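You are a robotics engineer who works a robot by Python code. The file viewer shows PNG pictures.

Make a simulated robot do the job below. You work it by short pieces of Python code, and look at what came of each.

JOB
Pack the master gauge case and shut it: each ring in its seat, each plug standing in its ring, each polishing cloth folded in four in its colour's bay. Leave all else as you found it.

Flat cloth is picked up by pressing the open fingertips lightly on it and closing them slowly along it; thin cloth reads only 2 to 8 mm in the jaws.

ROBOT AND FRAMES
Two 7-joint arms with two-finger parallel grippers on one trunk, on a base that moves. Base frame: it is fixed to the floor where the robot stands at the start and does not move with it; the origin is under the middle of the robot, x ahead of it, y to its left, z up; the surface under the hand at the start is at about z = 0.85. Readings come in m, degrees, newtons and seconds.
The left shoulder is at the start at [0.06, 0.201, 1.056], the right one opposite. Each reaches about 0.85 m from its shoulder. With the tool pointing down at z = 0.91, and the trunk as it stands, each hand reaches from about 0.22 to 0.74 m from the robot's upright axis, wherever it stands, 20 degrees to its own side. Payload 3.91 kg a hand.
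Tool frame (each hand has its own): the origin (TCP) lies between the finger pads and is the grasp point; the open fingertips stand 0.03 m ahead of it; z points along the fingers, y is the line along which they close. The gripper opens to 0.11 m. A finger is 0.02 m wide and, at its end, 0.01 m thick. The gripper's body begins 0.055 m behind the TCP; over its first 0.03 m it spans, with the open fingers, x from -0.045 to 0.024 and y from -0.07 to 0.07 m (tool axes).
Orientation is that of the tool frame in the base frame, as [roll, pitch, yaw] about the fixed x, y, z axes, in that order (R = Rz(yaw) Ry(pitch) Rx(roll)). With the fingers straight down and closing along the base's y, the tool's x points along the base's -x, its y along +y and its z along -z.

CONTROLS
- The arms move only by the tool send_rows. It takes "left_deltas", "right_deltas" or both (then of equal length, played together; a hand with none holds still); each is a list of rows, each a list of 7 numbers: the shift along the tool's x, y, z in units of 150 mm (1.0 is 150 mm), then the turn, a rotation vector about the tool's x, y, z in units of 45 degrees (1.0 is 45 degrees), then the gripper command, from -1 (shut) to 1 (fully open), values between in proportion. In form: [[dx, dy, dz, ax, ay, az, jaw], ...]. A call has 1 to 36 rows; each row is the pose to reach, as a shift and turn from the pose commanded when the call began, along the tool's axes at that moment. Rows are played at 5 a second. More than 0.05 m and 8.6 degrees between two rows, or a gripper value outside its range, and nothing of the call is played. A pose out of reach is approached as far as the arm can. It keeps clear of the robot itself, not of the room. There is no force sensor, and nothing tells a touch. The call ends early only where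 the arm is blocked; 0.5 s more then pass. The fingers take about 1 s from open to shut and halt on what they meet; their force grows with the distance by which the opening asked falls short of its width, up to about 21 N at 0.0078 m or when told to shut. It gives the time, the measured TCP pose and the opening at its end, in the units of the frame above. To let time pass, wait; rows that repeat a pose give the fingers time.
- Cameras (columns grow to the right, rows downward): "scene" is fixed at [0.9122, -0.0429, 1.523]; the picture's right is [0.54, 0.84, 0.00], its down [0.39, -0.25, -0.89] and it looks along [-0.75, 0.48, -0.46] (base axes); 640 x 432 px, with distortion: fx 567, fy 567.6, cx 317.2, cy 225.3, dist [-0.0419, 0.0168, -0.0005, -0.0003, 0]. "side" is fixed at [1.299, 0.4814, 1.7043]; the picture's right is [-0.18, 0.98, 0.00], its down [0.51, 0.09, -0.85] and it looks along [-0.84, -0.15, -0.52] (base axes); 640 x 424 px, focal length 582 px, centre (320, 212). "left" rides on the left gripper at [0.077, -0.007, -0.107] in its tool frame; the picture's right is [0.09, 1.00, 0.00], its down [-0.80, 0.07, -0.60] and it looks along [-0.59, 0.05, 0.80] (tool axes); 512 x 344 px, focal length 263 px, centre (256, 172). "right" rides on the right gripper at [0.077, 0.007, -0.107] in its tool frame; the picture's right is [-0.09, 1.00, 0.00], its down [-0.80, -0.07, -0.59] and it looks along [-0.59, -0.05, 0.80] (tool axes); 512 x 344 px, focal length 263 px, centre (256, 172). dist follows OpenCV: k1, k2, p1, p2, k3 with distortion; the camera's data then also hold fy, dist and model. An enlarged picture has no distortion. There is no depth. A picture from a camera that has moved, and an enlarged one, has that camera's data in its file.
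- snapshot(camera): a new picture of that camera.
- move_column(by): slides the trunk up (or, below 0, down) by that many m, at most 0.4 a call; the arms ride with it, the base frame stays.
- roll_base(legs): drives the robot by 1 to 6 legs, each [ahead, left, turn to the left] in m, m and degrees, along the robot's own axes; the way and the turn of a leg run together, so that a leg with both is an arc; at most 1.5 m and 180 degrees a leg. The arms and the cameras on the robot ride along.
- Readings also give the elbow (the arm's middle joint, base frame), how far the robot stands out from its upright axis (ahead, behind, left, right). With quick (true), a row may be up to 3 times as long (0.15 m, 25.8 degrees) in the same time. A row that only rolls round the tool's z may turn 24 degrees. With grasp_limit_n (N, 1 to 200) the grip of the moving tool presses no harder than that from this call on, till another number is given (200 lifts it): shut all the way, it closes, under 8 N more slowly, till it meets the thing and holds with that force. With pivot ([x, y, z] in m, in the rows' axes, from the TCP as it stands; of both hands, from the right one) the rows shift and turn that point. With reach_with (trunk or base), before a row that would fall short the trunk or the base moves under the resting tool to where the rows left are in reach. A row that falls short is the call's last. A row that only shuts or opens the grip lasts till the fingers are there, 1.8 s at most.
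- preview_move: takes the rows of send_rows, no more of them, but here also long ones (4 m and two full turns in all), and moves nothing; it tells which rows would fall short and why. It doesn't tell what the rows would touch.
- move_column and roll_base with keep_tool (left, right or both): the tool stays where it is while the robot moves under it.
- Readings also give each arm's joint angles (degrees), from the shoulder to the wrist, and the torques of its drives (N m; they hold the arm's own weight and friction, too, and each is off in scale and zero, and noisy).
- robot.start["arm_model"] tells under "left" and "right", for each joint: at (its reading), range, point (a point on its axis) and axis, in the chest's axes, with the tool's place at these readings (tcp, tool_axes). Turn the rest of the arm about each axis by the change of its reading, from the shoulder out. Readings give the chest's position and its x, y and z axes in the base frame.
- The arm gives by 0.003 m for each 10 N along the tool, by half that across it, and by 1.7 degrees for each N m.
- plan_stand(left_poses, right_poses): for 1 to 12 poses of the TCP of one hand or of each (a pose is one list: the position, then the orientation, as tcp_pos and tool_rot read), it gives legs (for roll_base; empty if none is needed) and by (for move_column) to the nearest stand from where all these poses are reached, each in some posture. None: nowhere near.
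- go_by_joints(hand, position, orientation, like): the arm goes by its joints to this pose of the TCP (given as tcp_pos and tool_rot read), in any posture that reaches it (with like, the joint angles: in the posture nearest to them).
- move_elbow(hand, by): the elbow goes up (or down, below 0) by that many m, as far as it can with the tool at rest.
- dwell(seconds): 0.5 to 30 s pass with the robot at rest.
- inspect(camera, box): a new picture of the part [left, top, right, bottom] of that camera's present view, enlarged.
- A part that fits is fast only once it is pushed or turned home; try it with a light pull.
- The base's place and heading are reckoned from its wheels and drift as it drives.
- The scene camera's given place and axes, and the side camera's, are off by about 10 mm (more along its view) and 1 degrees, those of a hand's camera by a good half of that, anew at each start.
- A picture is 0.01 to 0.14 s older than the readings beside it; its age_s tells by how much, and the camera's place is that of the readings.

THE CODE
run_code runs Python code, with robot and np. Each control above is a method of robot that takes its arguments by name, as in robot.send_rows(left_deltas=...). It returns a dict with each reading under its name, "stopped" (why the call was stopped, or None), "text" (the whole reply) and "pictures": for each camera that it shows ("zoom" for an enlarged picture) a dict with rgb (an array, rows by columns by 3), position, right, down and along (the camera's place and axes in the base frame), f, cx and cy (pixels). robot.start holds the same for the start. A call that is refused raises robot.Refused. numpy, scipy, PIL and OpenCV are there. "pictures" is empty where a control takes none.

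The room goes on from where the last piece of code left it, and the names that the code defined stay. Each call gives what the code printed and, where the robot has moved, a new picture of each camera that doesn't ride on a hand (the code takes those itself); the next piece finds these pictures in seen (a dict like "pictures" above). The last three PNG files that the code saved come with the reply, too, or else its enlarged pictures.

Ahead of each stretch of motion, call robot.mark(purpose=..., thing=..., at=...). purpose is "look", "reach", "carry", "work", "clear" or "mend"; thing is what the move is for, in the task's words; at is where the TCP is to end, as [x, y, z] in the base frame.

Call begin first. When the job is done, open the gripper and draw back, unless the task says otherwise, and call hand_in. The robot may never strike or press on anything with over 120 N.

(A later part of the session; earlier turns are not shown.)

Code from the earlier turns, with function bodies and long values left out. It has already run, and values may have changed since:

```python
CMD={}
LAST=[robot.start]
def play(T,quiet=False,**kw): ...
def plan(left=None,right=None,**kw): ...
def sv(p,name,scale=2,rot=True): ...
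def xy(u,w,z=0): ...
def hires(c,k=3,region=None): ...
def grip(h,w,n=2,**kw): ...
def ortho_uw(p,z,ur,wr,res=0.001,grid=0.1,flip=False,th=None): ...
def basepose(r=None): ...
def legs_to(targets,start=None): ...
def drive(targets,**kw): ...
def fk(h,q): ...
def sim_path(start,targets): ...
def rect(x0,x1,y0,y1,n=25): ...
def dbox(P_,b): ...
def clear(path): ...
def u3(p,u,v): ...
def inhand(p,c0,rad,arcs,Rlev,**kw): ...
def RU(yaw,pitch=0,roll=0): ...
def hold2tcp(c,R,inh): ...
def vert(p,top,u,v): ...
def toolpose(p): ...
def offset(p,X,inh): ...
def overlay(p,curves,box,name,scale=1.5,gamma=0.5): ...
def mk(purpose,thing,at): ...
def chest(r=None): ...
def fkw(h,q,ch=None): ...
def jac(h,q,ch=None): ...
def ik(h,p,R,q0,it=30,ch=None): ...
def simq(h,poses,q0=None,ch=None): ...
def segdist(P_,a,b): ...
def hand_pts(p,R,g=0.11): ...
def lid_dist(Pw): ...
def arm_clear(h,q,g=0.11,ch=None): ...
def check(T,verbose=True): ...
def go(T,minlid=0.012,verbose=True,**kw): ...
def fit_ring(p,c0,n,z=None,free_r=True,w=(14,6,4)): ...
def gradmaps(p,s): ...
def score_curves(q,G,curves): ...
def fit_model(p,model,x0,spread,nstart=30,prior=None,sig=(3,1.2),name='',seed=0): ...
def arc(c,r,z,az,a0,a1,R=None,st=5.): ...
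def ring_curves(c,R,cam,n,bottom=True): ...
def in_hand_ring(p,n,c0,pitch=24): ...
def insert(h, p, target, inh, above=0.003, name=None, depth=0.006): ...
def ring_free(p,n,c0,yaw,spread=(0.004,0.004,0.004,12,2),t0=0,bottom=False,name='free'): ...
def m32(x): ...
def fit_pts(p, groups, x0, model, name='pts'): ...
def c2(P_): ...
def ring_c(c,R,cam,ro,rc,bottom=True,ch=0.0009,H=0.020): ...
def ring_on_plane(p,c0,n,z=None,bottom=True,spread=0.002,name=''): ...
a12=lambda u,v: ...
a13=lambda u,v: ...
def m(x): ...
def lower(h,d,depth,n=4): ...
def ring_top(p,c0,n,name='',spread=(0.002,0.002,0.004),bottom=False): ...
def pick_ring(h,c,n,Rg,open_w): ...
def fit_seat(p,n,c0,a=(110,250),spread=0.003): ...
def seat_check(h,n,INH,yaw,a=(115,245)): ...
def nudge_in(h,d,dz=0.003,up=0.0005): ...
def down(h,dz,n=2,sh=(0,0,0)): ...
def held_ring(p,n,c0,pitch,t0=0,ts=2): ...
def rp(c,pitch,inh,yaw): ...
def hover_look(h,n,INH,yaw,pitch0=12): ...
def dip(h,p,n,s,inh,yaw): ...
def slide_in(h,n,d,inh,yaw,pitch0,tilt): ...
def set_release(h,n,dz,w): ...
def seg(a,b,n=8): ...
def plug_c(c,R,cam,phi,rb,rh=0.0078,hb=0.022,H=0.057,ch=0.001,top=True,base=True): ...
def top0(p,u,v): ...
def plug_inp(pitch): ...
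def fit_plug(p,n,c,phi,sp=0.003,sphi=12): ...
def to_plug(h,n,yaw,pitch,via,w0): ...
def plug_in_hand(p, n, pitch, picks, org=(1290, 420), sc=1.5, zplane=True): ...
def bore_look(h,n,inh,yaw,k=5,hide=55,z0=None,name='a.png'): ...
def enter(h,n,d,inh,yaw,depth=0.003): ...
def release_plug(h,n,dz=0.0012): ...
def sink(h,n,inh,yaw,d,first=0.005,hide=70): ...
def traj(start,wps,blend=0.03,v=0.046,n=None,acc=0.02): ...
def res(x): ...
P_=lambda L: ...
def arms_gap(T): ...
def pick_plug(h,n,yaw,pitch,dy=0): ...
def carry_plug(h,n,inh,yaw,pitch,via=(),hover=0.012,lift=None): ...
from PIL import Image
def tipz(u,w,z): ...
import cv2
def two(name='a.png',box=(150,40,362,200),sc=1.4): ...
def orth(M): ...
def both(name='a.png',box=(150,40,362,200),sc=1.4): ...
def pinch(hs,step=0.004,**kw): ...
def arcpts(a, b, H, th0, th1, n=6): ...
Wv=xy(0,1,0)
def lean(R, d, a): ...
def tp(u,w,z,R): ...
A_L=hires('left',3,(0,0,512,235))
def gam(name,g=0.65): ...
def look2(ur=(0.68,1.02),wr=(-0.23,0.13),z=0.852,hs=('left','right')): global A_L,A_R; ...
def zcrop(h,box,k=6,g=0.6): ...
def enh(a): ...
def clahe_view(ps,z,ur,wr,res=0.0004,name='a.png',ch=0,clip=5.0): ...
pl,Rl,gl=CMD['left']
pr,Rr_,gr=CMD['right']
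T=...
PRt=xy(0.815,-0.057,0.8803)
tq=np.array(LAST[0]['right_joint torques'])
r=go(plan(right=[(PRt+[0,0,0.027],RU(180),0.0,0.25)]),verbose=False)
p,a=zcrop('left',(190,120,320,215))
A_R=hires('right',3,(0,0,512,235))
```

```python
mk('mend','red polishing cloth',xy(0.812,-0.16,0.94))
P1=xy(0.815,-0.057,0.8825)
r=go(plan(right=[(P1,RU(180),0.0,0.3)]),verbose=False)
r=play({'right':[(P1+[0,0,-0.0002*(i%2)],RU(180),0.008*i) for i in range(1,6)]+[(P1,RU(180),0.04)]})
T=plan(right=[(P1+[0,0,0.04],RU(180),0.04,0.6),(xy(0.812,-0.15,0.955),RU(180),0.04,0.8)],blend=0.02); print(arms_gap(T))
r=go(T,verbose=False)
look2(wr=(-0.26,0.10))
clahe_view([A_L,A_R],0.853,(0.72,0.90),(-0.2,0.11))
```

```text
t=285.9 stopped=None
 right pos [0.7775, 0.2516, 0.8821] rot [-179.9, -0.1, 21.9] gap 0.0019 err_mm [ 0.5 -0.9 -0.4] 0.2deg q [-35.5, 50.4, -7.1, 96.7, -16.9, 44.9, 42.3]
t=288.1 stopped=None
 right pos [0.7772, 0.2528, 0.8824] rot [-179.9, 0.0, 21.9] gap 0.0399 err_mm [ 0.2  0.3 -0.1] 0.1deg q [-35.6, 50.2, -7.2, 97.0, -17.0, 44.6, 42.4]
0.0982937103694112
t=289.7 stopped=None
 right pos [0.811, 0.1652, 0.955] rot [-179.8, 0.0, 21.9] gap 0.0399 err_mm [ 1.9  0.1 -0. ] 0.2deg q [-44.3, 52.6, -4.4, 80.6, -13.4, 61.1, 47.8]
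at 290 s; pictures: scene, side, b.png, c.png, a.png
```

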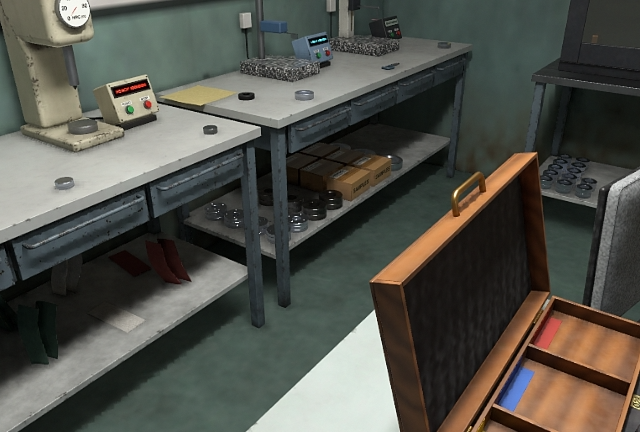

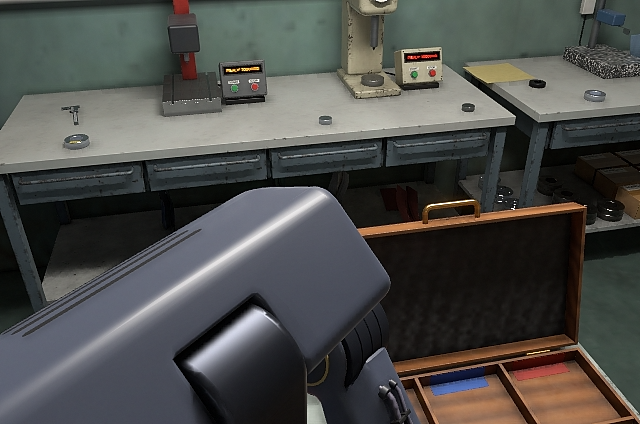

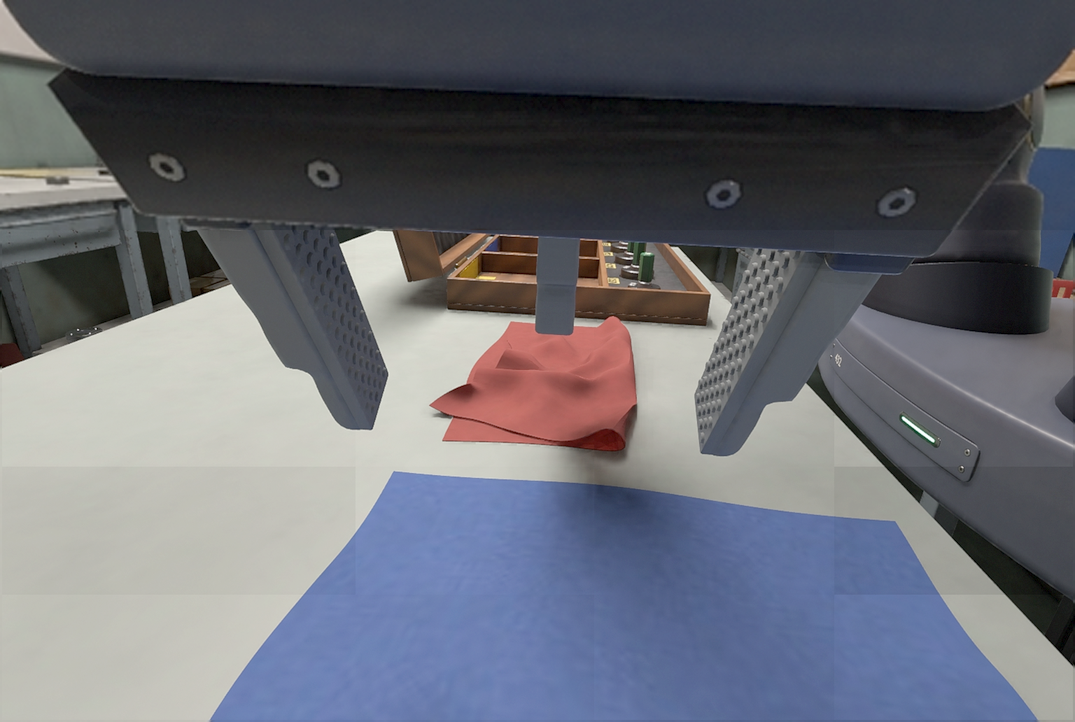

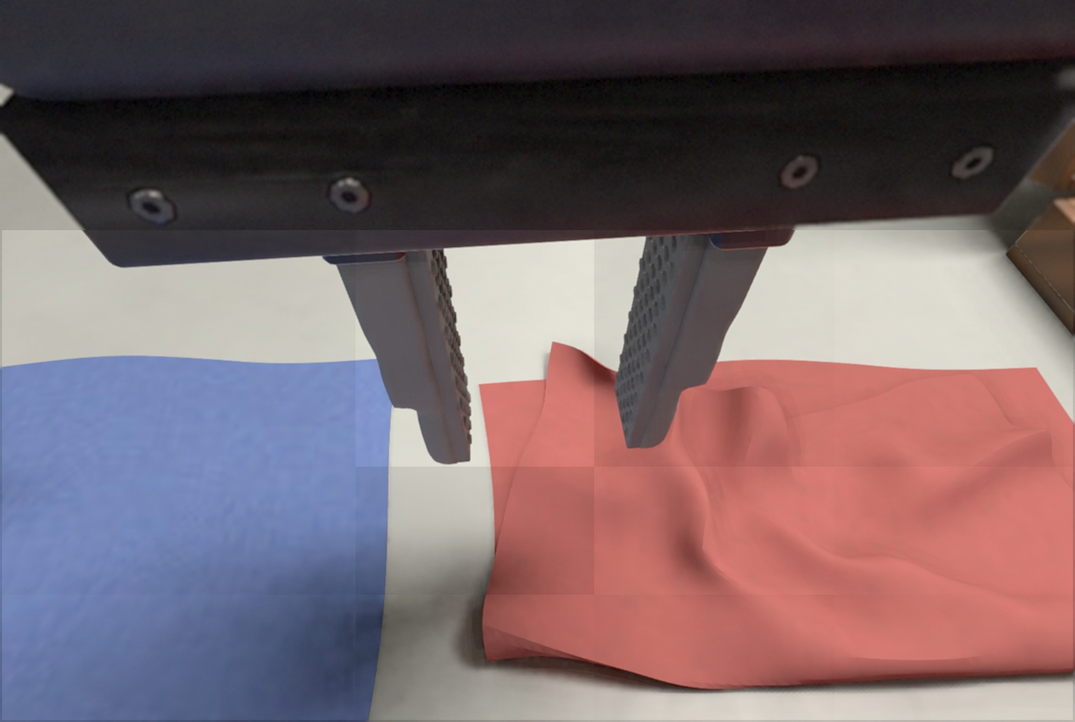

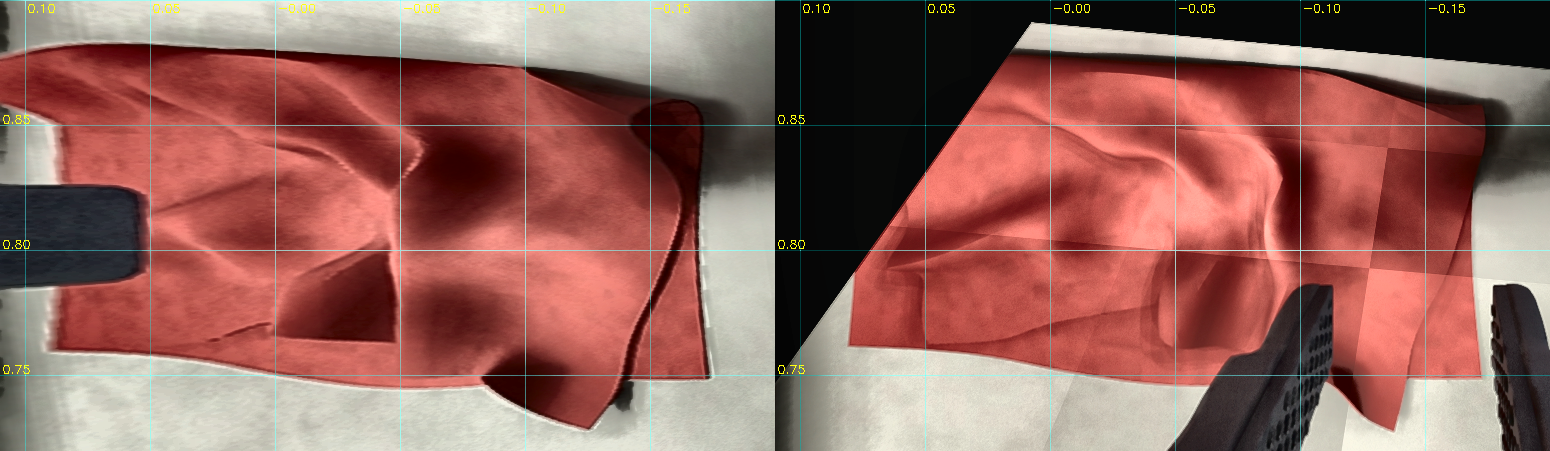

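```python
pz,a=zcrop('right',(235,20,345,170))
clahe_view([pz],0.8512,(0.73,0.88),(-0.20,-0.10),res=0.00015)
Image.fromarray(a).save('b.png')
pz2,a=zcrop('left',(190,120,320,190)); Image.fromarray(a).resize((1170,630),Image.LANCZOS).save('c.png')
```

```text
at 290 s; pictures: a.png, b.png, c.png
```

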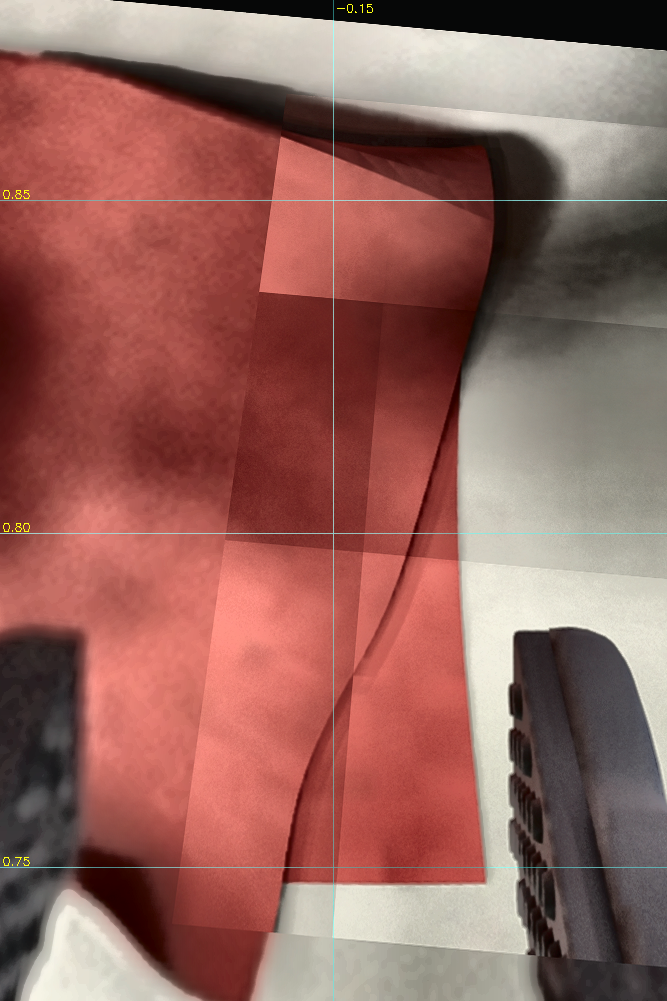

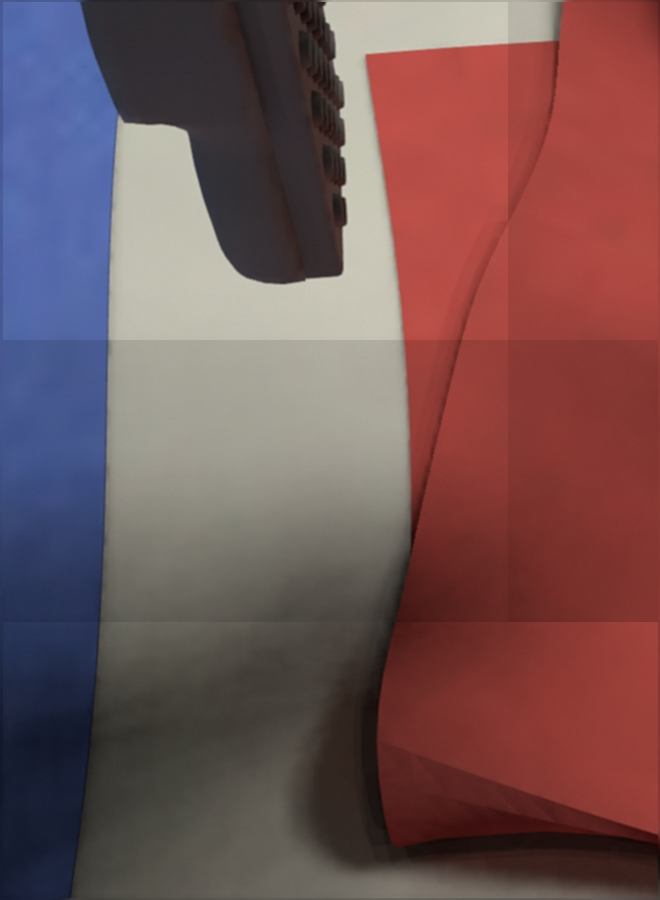

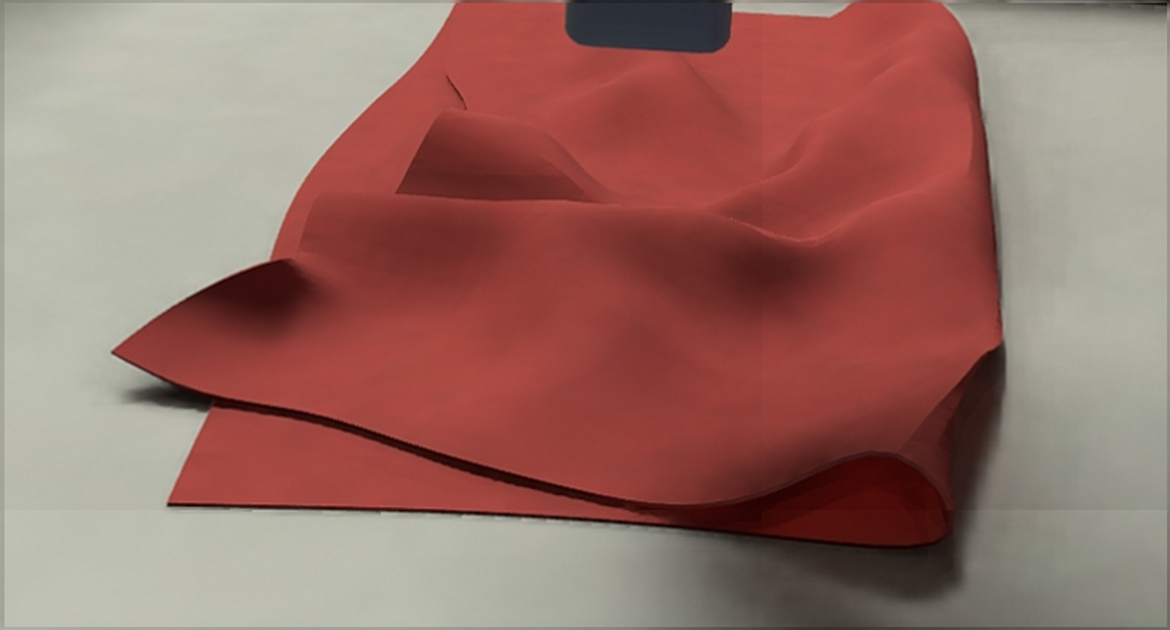

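```python
def edge_pinch(h,c0,c1,R,g0,z0=0.8805,z1=0.8798,step=0.0045,approach=True):
    # c0,c1: fingertip centre (u,w) at start and end
    a=tp(c0[0],c0[1],z0-0.03,R); b=tp(c1[0],c1[1],z1-0.03,R)
    if approach:
        tq=np.array(LAST[0][h+'_joint torques'])
        r=go(plan(**{h:[(a+[0,0,0.018],R,g0,0.6),(a,R,g0,0.12)]},blend=0.005),verbose=False); print(tq,r[h+'_joint torques'])
    n=int(g0/step); rows=[]
    for i in range(1,n+4):
        f=min(1,max(0,(i-1)/n)); rows.append((a+(b-a)*f,R,max(0.0,g0*(1-i/n))))
    r=play({h:rows}); print(r[h+'_joint torques']); return r
mk('reach','red polishing cloth',xy(0.800,-0.134,0.88))
Rp=lean(RU(180),Wv,2.5)
r=edge_pinch('right',(0.800,-0.1442),(0.800,-0.133),Rp,0.042)
pz2,a=zcrop('left',(190,120,320,190)); Image.fromarray(a).resize((1170,630),Image.LANCZOS).save('a.png')
A_R=hires('right',3,(0,0,512,235)); sv(A_R,'c.png',1.0,rot=True); gam('c.png')
```

```text
t=291.2 stopped=None
 right pos [0.7951, 0.1643, 0.8824] rot [-177.4, -0.3, 22.1] gap 0.0416 err_mm [-1.2 -0.5  1.9] 0.3deg q [-42.4, 61.3, -6.0, 79.4, -14.9, 54.9, 47.6]
[ -4.29 -12.98   1.76  -5.04   0.07  -0.17  -0.02] [-4.64, -13.08, 1.33, -3.28, -0.03, -0.34, 0.05]
t=294.2 stopped=None
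 right pos [0.7915, 0.1746, 0.8824] rot [-177.7, 0.0, 22.1] gap 0.0020 err_mm [-0.6 -0.6  2.6] 0.2deg q [-41.8, 60.0, -6.3, 81.9, -15.2, 53.2, 47.2]
[-3.87, -12.15, 0.83, -3.04, -0.15, 0.02, -0.02]
at 294 s; pictures: scene, side, a.png, c.png
```

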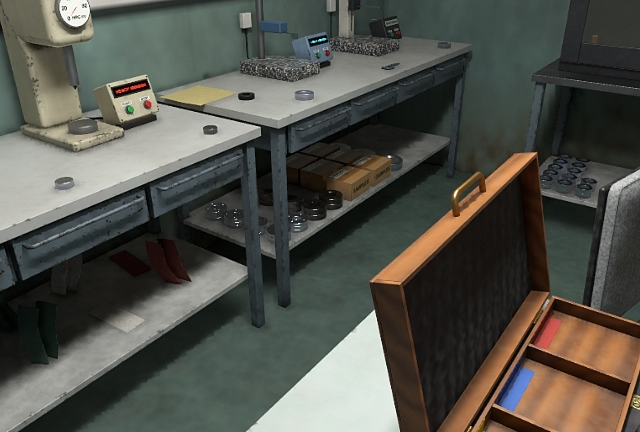

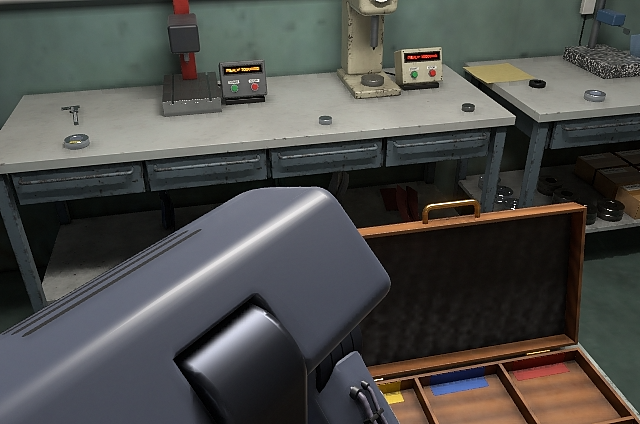

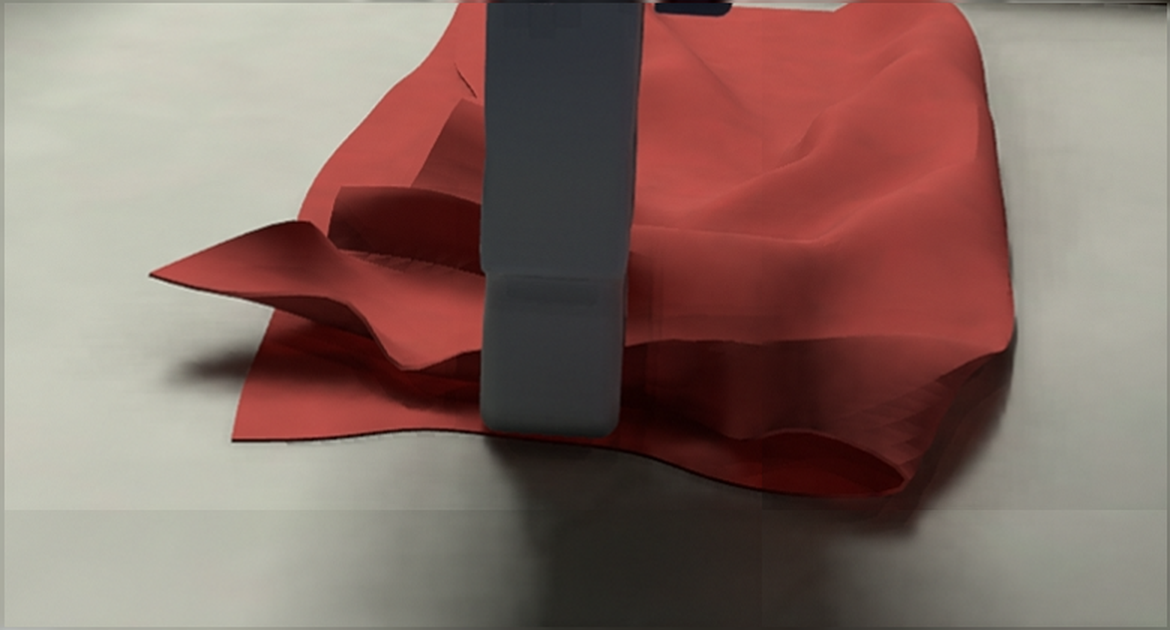

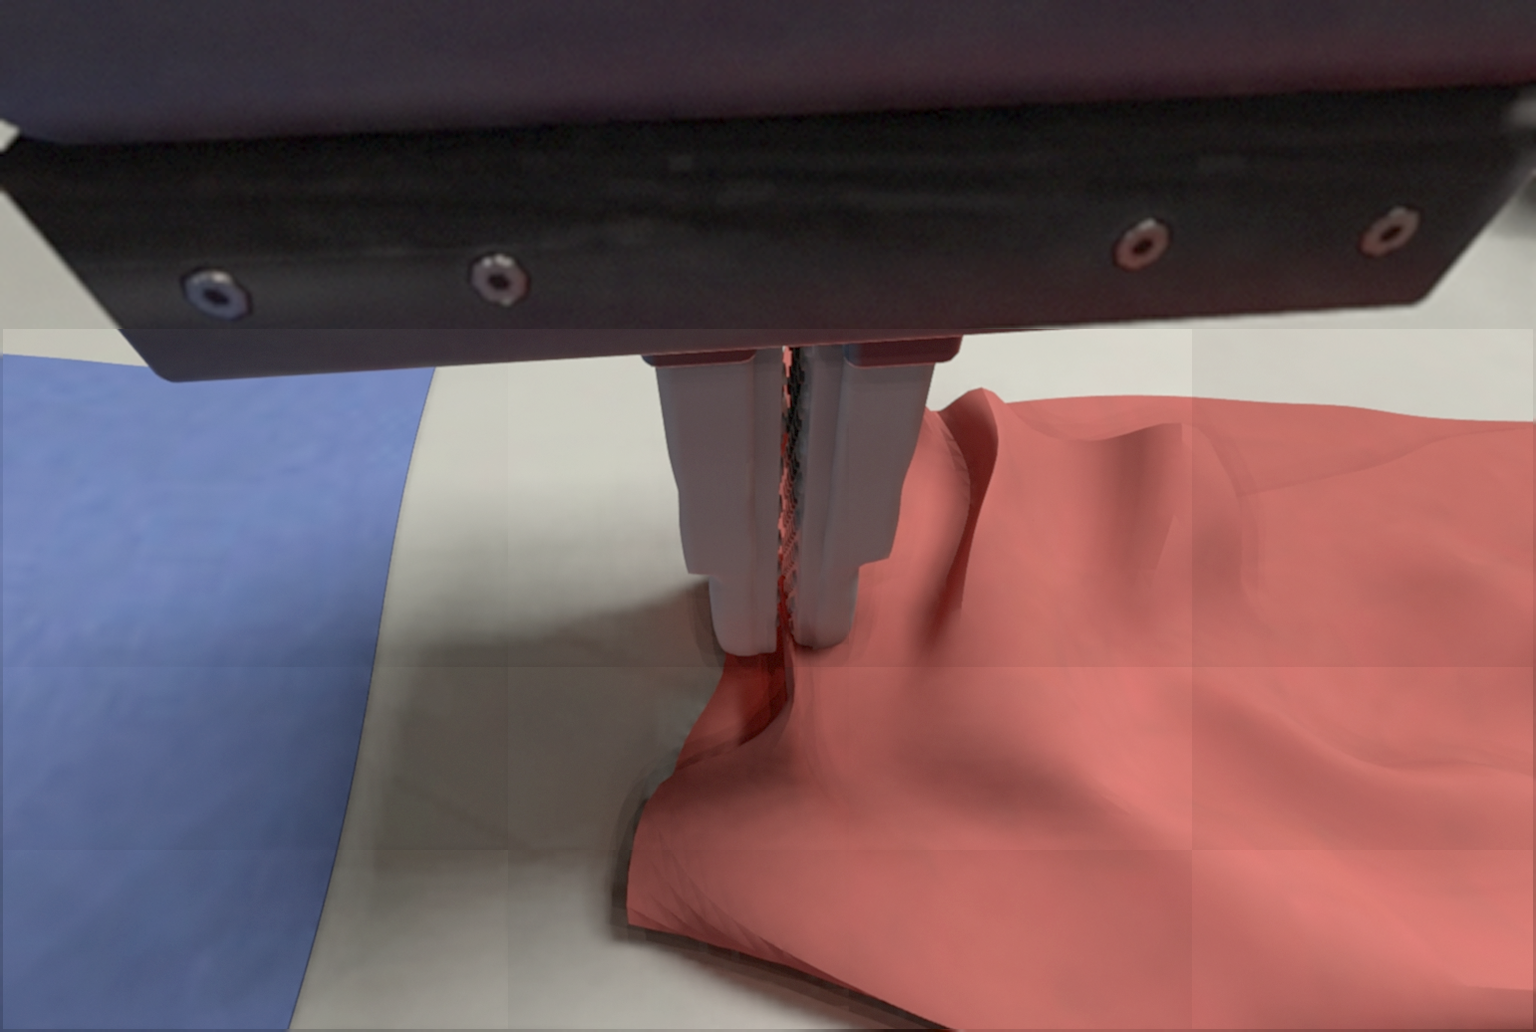

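```python
mk('carry','red polishing cloth',CMD['right'][0]+[0,0,0.017])
p0,R0,_=CMD['right']
r=go(plan(right=[(p0+[0,0,0.018],R0,0.0,0.25)]),verbose=False)
pz2,a=zcrop('left',(190,120,320,190)); Image.fromarray(a).resize((1170,630),Image.LANCZOS).save('a.png')
pz,a=zcrop('right',(170,30,340,170)); Image.fromarray(a).save('b.png'); gam('b.png',0.75)
```

```text
t=295.0 stopped=None
 right pos [0.792, 0.1761, 0.8974] rot [-177.5, -0.1, 22.0] gap 0.0020 err_mm [-0.1  0.9 -0.4] 0.1deg q [-42.1, 58.2, -6.2, 81.8, -15.0, 55.2, 47.0]
at 295 s; pictures: scene, side, a.png, b.png
```

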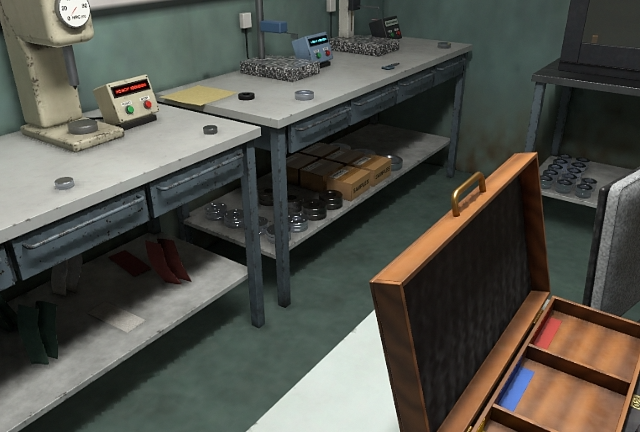

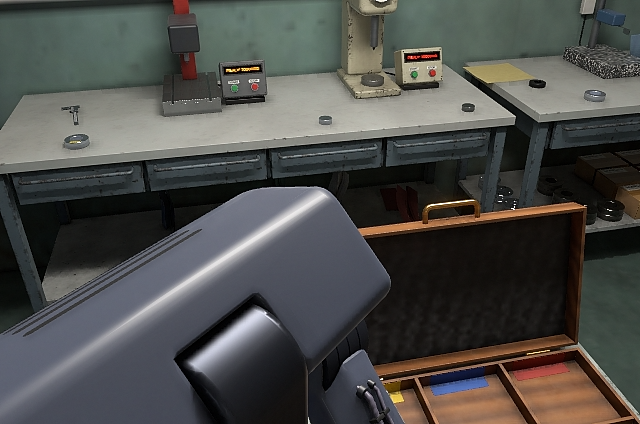

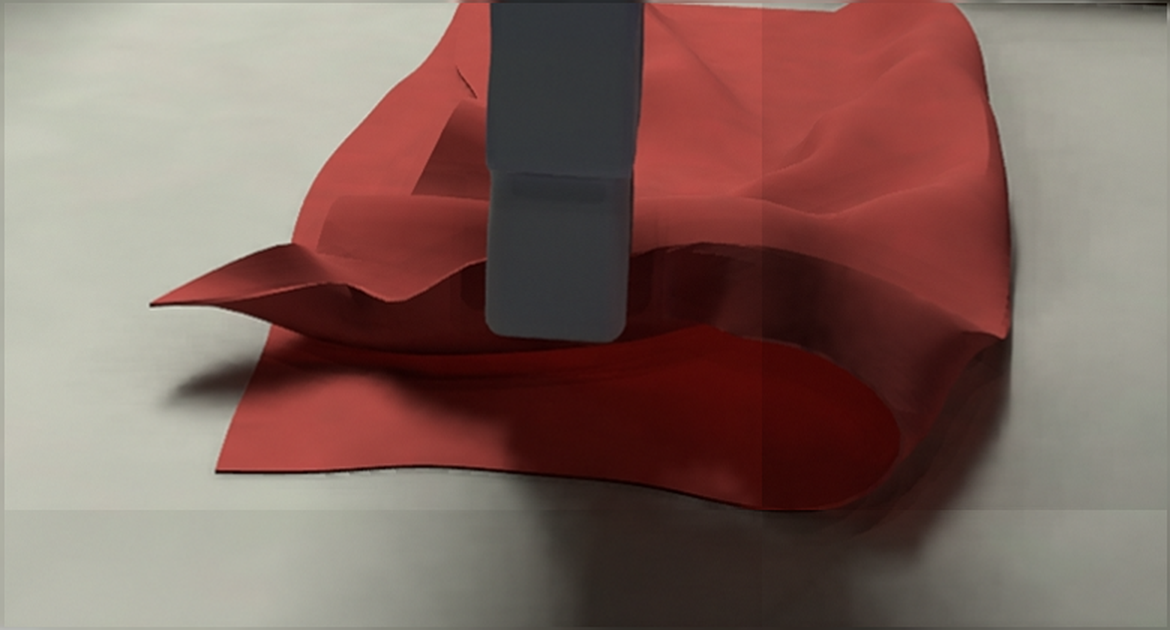

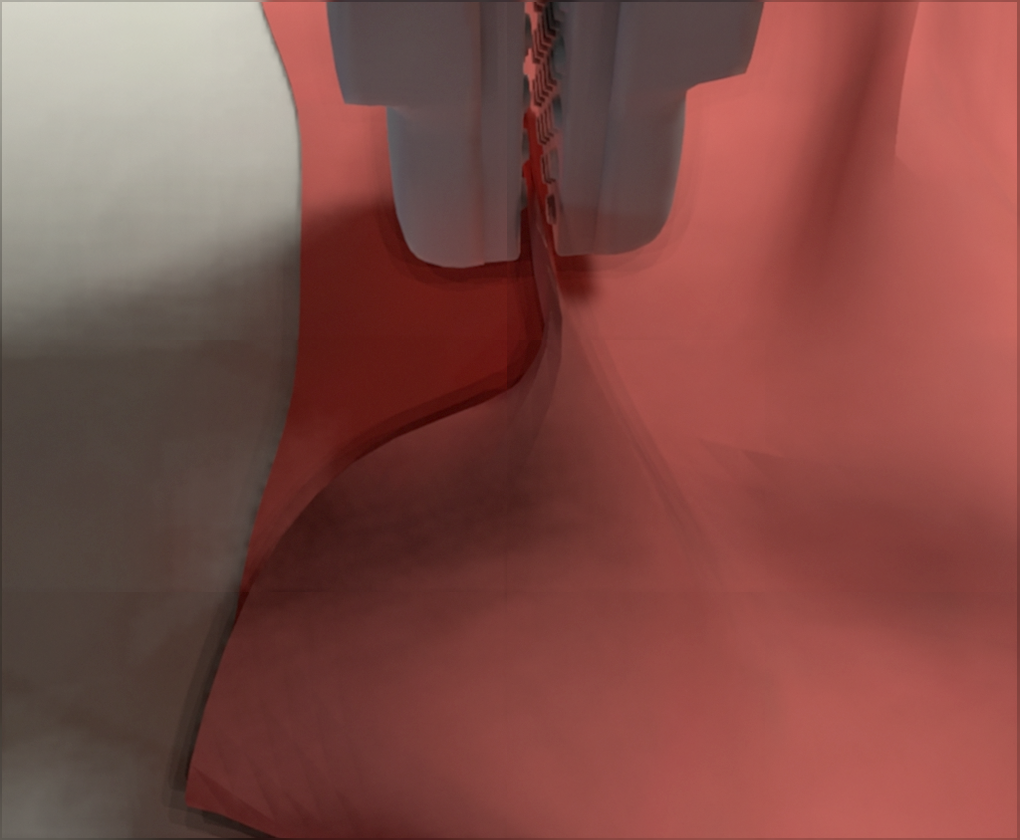

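```python
mk('mend','red polishing cloth',xy(0.8,-0.148,0.88))
Rp=lean(RU(180),Wv,1.0)
a=tp(0.800,-0.148,0.8505,Rp)
r=go(plan(right=[(a+[0,0,0.010],Rp,0.0,0.3),(a,Rp,0.0,0.12)],blend=0.004),verbose=False); print(r['right_joint torques'])
r=play({'right':[(a+[0,0,0.0003*(i%2)],Rp,0.0076*i) for i in range(1,6)]+[(a,Rp,0.038)]}); print(r['right_joint torques'])
pz2,a_=zcrop('left',(190,120,320,190)); Image.fromarray(a_).resize((1170,630),Image.LANCZOS).save('a.png')
A_R=hires('right',3,(0,0,512,235)); sv(A_R,'b.png',1.0,rot=True); gam('b.png')
clahe_view([A_R],0.8512,(0.73,0.88),(-0.20,-0.05),res=0.0002,name='c.png')
```

```text
t=296.1 stopped=None
 right pos [0.7977, 0.1621, 0.8817] rot [-178.8, 0.0, 22.2] gap 0.0020 err_mm [0.3 0.1 1.2] 0.3deg q [-42.1, 60.9, -5.6, 80.3, -14.4, 53.2, 47.4]
[-4.98, -12.74, 1.26, -3.19, 0.06, -0.25, 0.02]
t=303.2 stopped=None
 right pos [0.7978, 0.1627, 0.8818] rot [-178.8, 0.3, 22.0] gap 0.0373 err_mm [0.4 0.7 1.3] 0.4deg q [-41.2, 60.8, -4.0, 80.6, -16.4, 53.1, 48.8]
[-4.27, -13.36, 1.3, -4.13, -0.05, -0.18, -0.06]
at 303 s; pictures: scene, side, a.png, b.png, c.png
```

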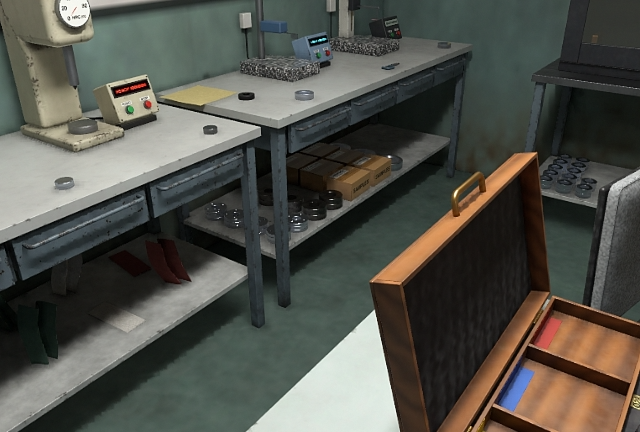

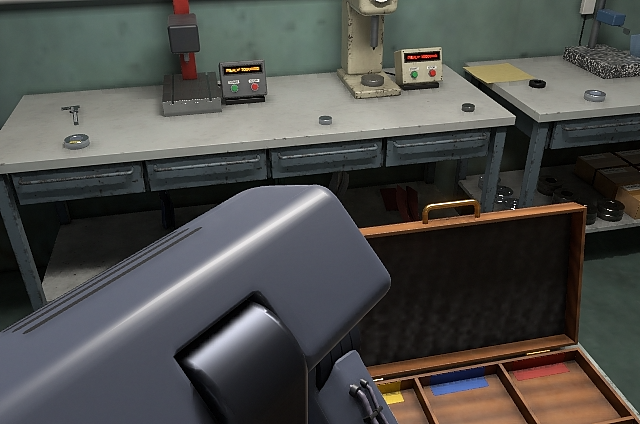

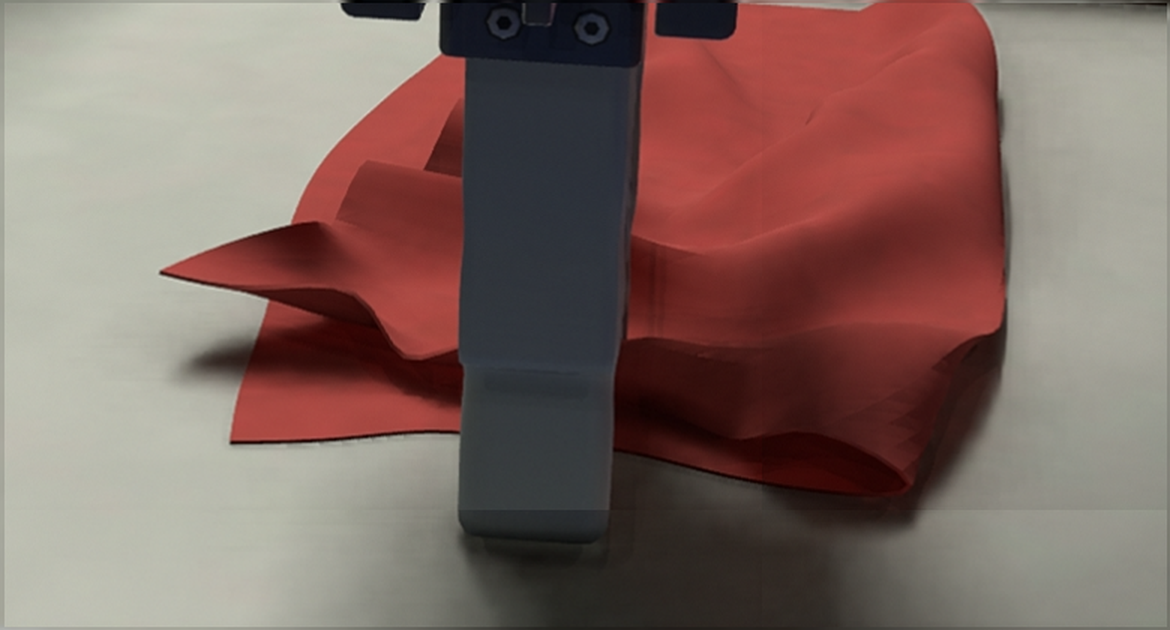

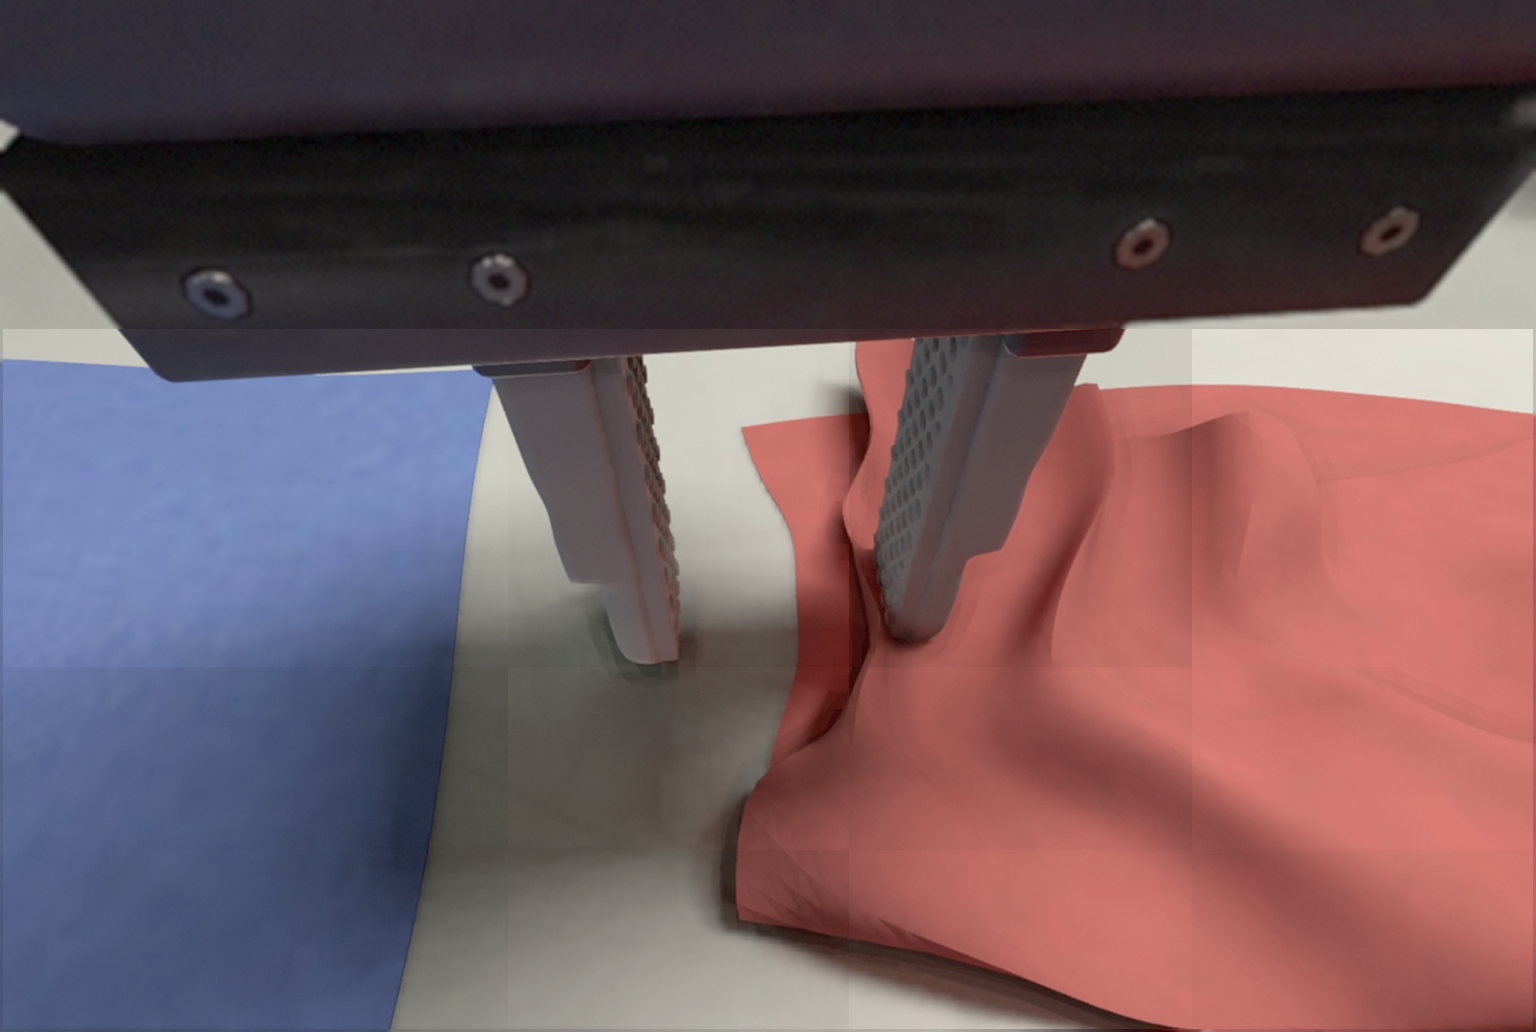

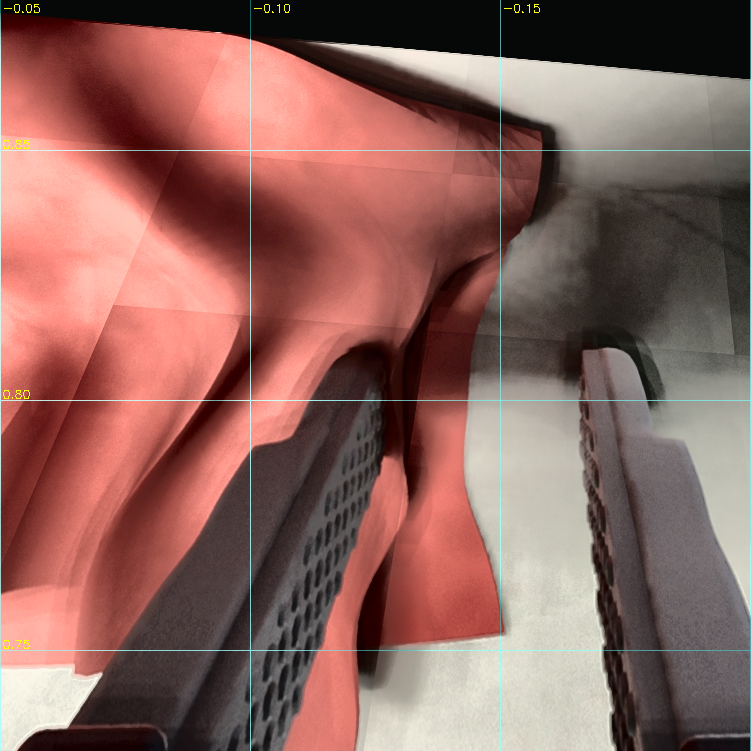

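```python
pz2,a_=zcrop('left',(195,128,320,205)); Image.fromarray(a_).resize((1375,847),Image.LANCZOS).save('a.png'); gam('a.png',0.8)
clahe_view([pz2],0.8512,(0.70,0.90),(-0.20,0.12),res=0.0003,name='b.png')
pz,a_=zcrop('right',(0,60,250,225),k=5); Image.fromarray(a_).save('c.png')
im=np.array(Image.open('c.png')); lab=cv2.cvtColor(im,cv2.COLOR_RGB2LAB); lab[...,0]=cv2.createCLAHE(4,(4,3)).apply(lab[...,0]); Image.fromarray(cv2.cvtColor(lab,cv2.COLOR_LAB2RGB)).save('c.png')
```

```text
at 303 s; pictures: a.png, b.png, c.png
```

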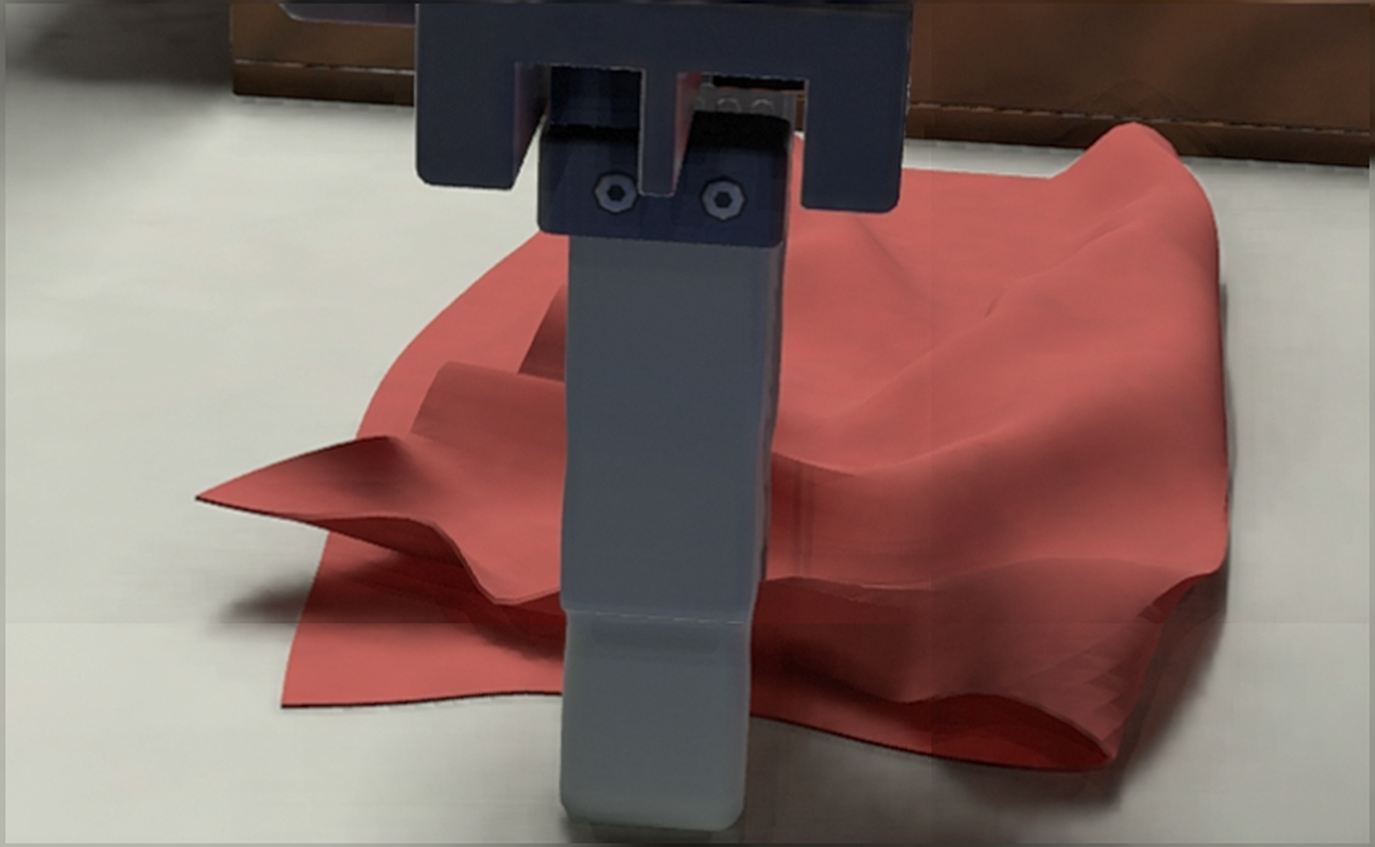

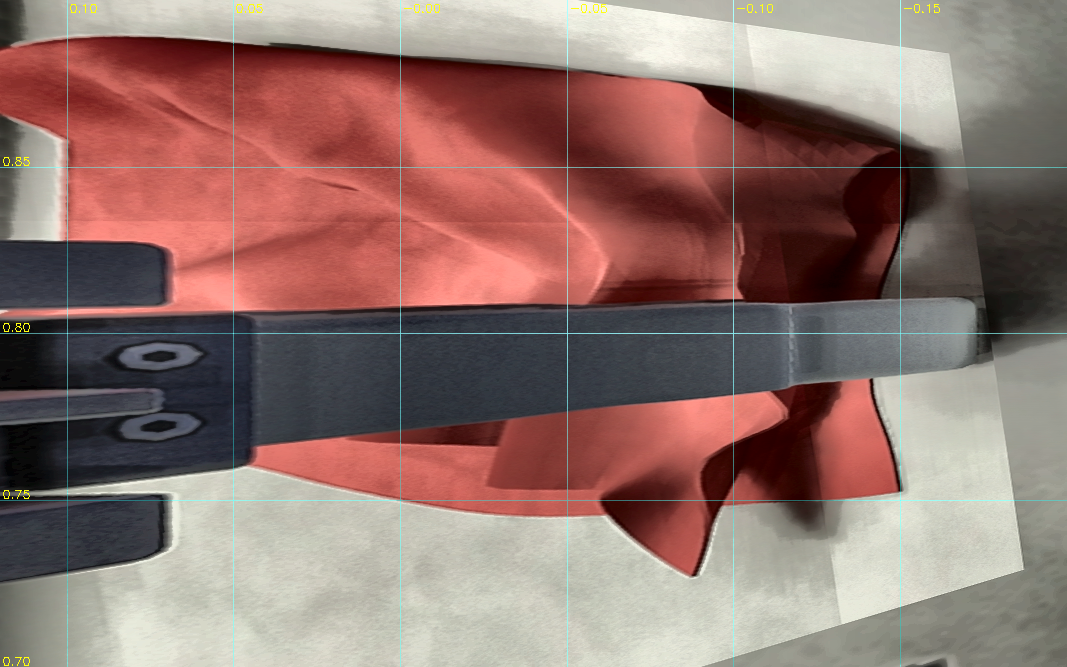

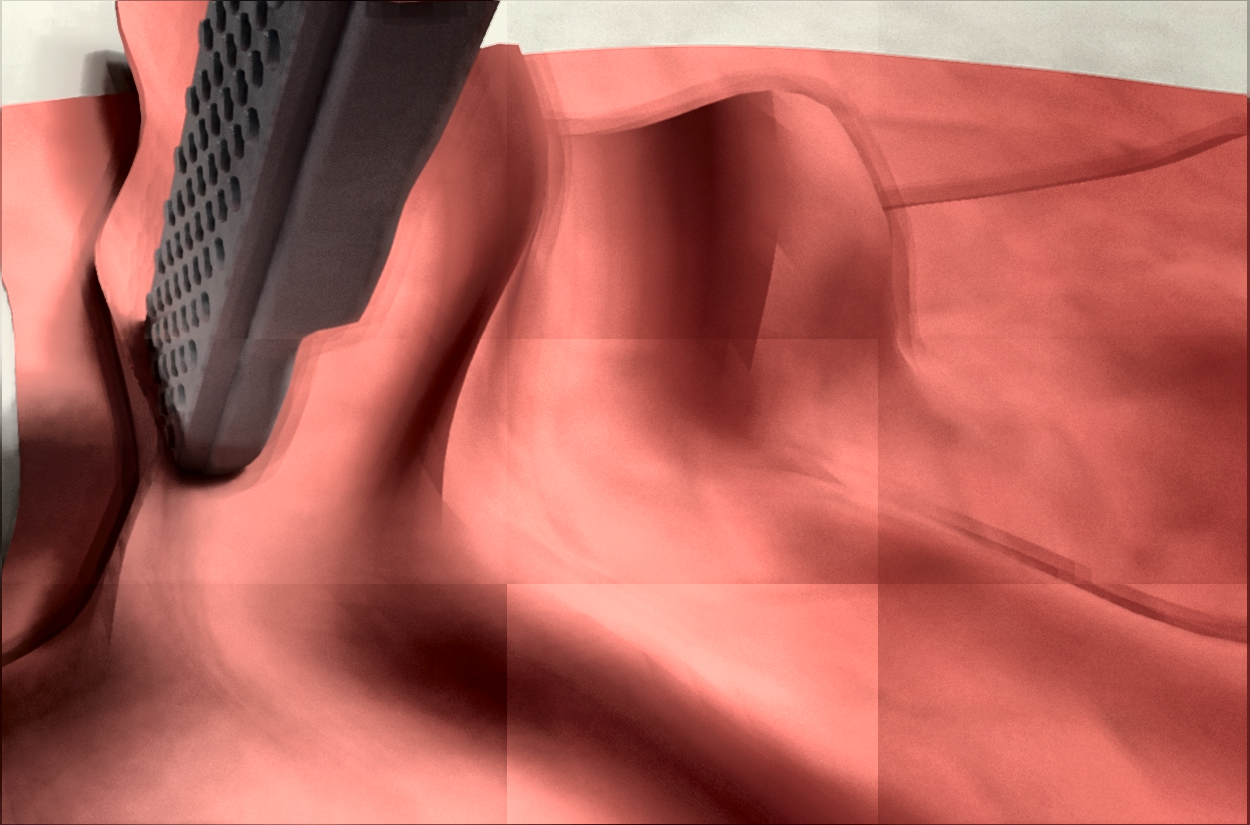

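```python
def fpose(R0,d,base,so,si,z,dh):
    # d: horizontal unit vector from outer finger to inner finger; base: point on the line; so,si: places of the two inner faces along d
    g=max(si-so,0.0); roll=np.degrees(np.arctan2(dh,g+0.008)); R=lean(R0,d,roll)
    tip=np.array([base[0],base[1],z-0.03])+d*(so+si)/2
    return tip-R[:,2]*0.03,R,g
def stroke(R0,d,base,k0,k1,n,gend=None,hold=2):
    # k: (so,si,z,dh); the jaws are ordered one row ahead of the arm
    k0=np.array(k0,float); k1=np.array(k1,float); rows=[]
    for i in range(1,n+1+hold):
        p,R,_=fpose(R0,d,base,*(k0+(k1-k0)*min(1,max(0,(i-1)/n)))); kk=k0+(k1-k0)*min(1,i/n); g=max(kk[1]-kk[0],0)
        rows.append((p,R,g if (gend is None or i<n) else gend))
    return rows
B0=xy(0.800,0,0); R0=RU(180)
mk('mend','red polishing cloth',xy(0.8,-0.115,0.88))
rows=[fpose(R0,Wv,B0,-0.167,-0.129,0.8845,0.0008)]+stroke(R0,Wv,B0,(-0.167,-0.129,0.8855,0.0008),(-0.137,-0.129,0.8855,0.0010),4,hold=2)
rows+=[fpose(R0,Wv,B0,-0.137,-0.129,z,0.0010) for z in (0.882,0.8795,0.879)]
r=play({'right':rows}); print(r['right_joint torques'])
pz,a=zcrop('right',(170,30,340,170)); Image.fromarray(a).save('b.png'); gam('b.png',0.75)
pz2,a_=zcrop('left',(190,120,320,190)); Image.fromarray(a_).resize((1170,630),Image.LANCZOS).save('a.png')
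```

```text
t=305.4 stopped=None
 right pos [0.7927, 0.1745, 0.8821] rot [-176.7, 0.0, 22.0] gap 0.0078 err_mm [ 0.4 -0.1  3.2] 0.3deg q [-41.3, 60.3, -5.1, 81.3, -17.1, 54.3, 48.7]
[-4.44, -11.68, 1.33, -2.6, 0.04, -0.33, 0.03]
at 305 s; pictures: scene, side, b.png, a.png
```

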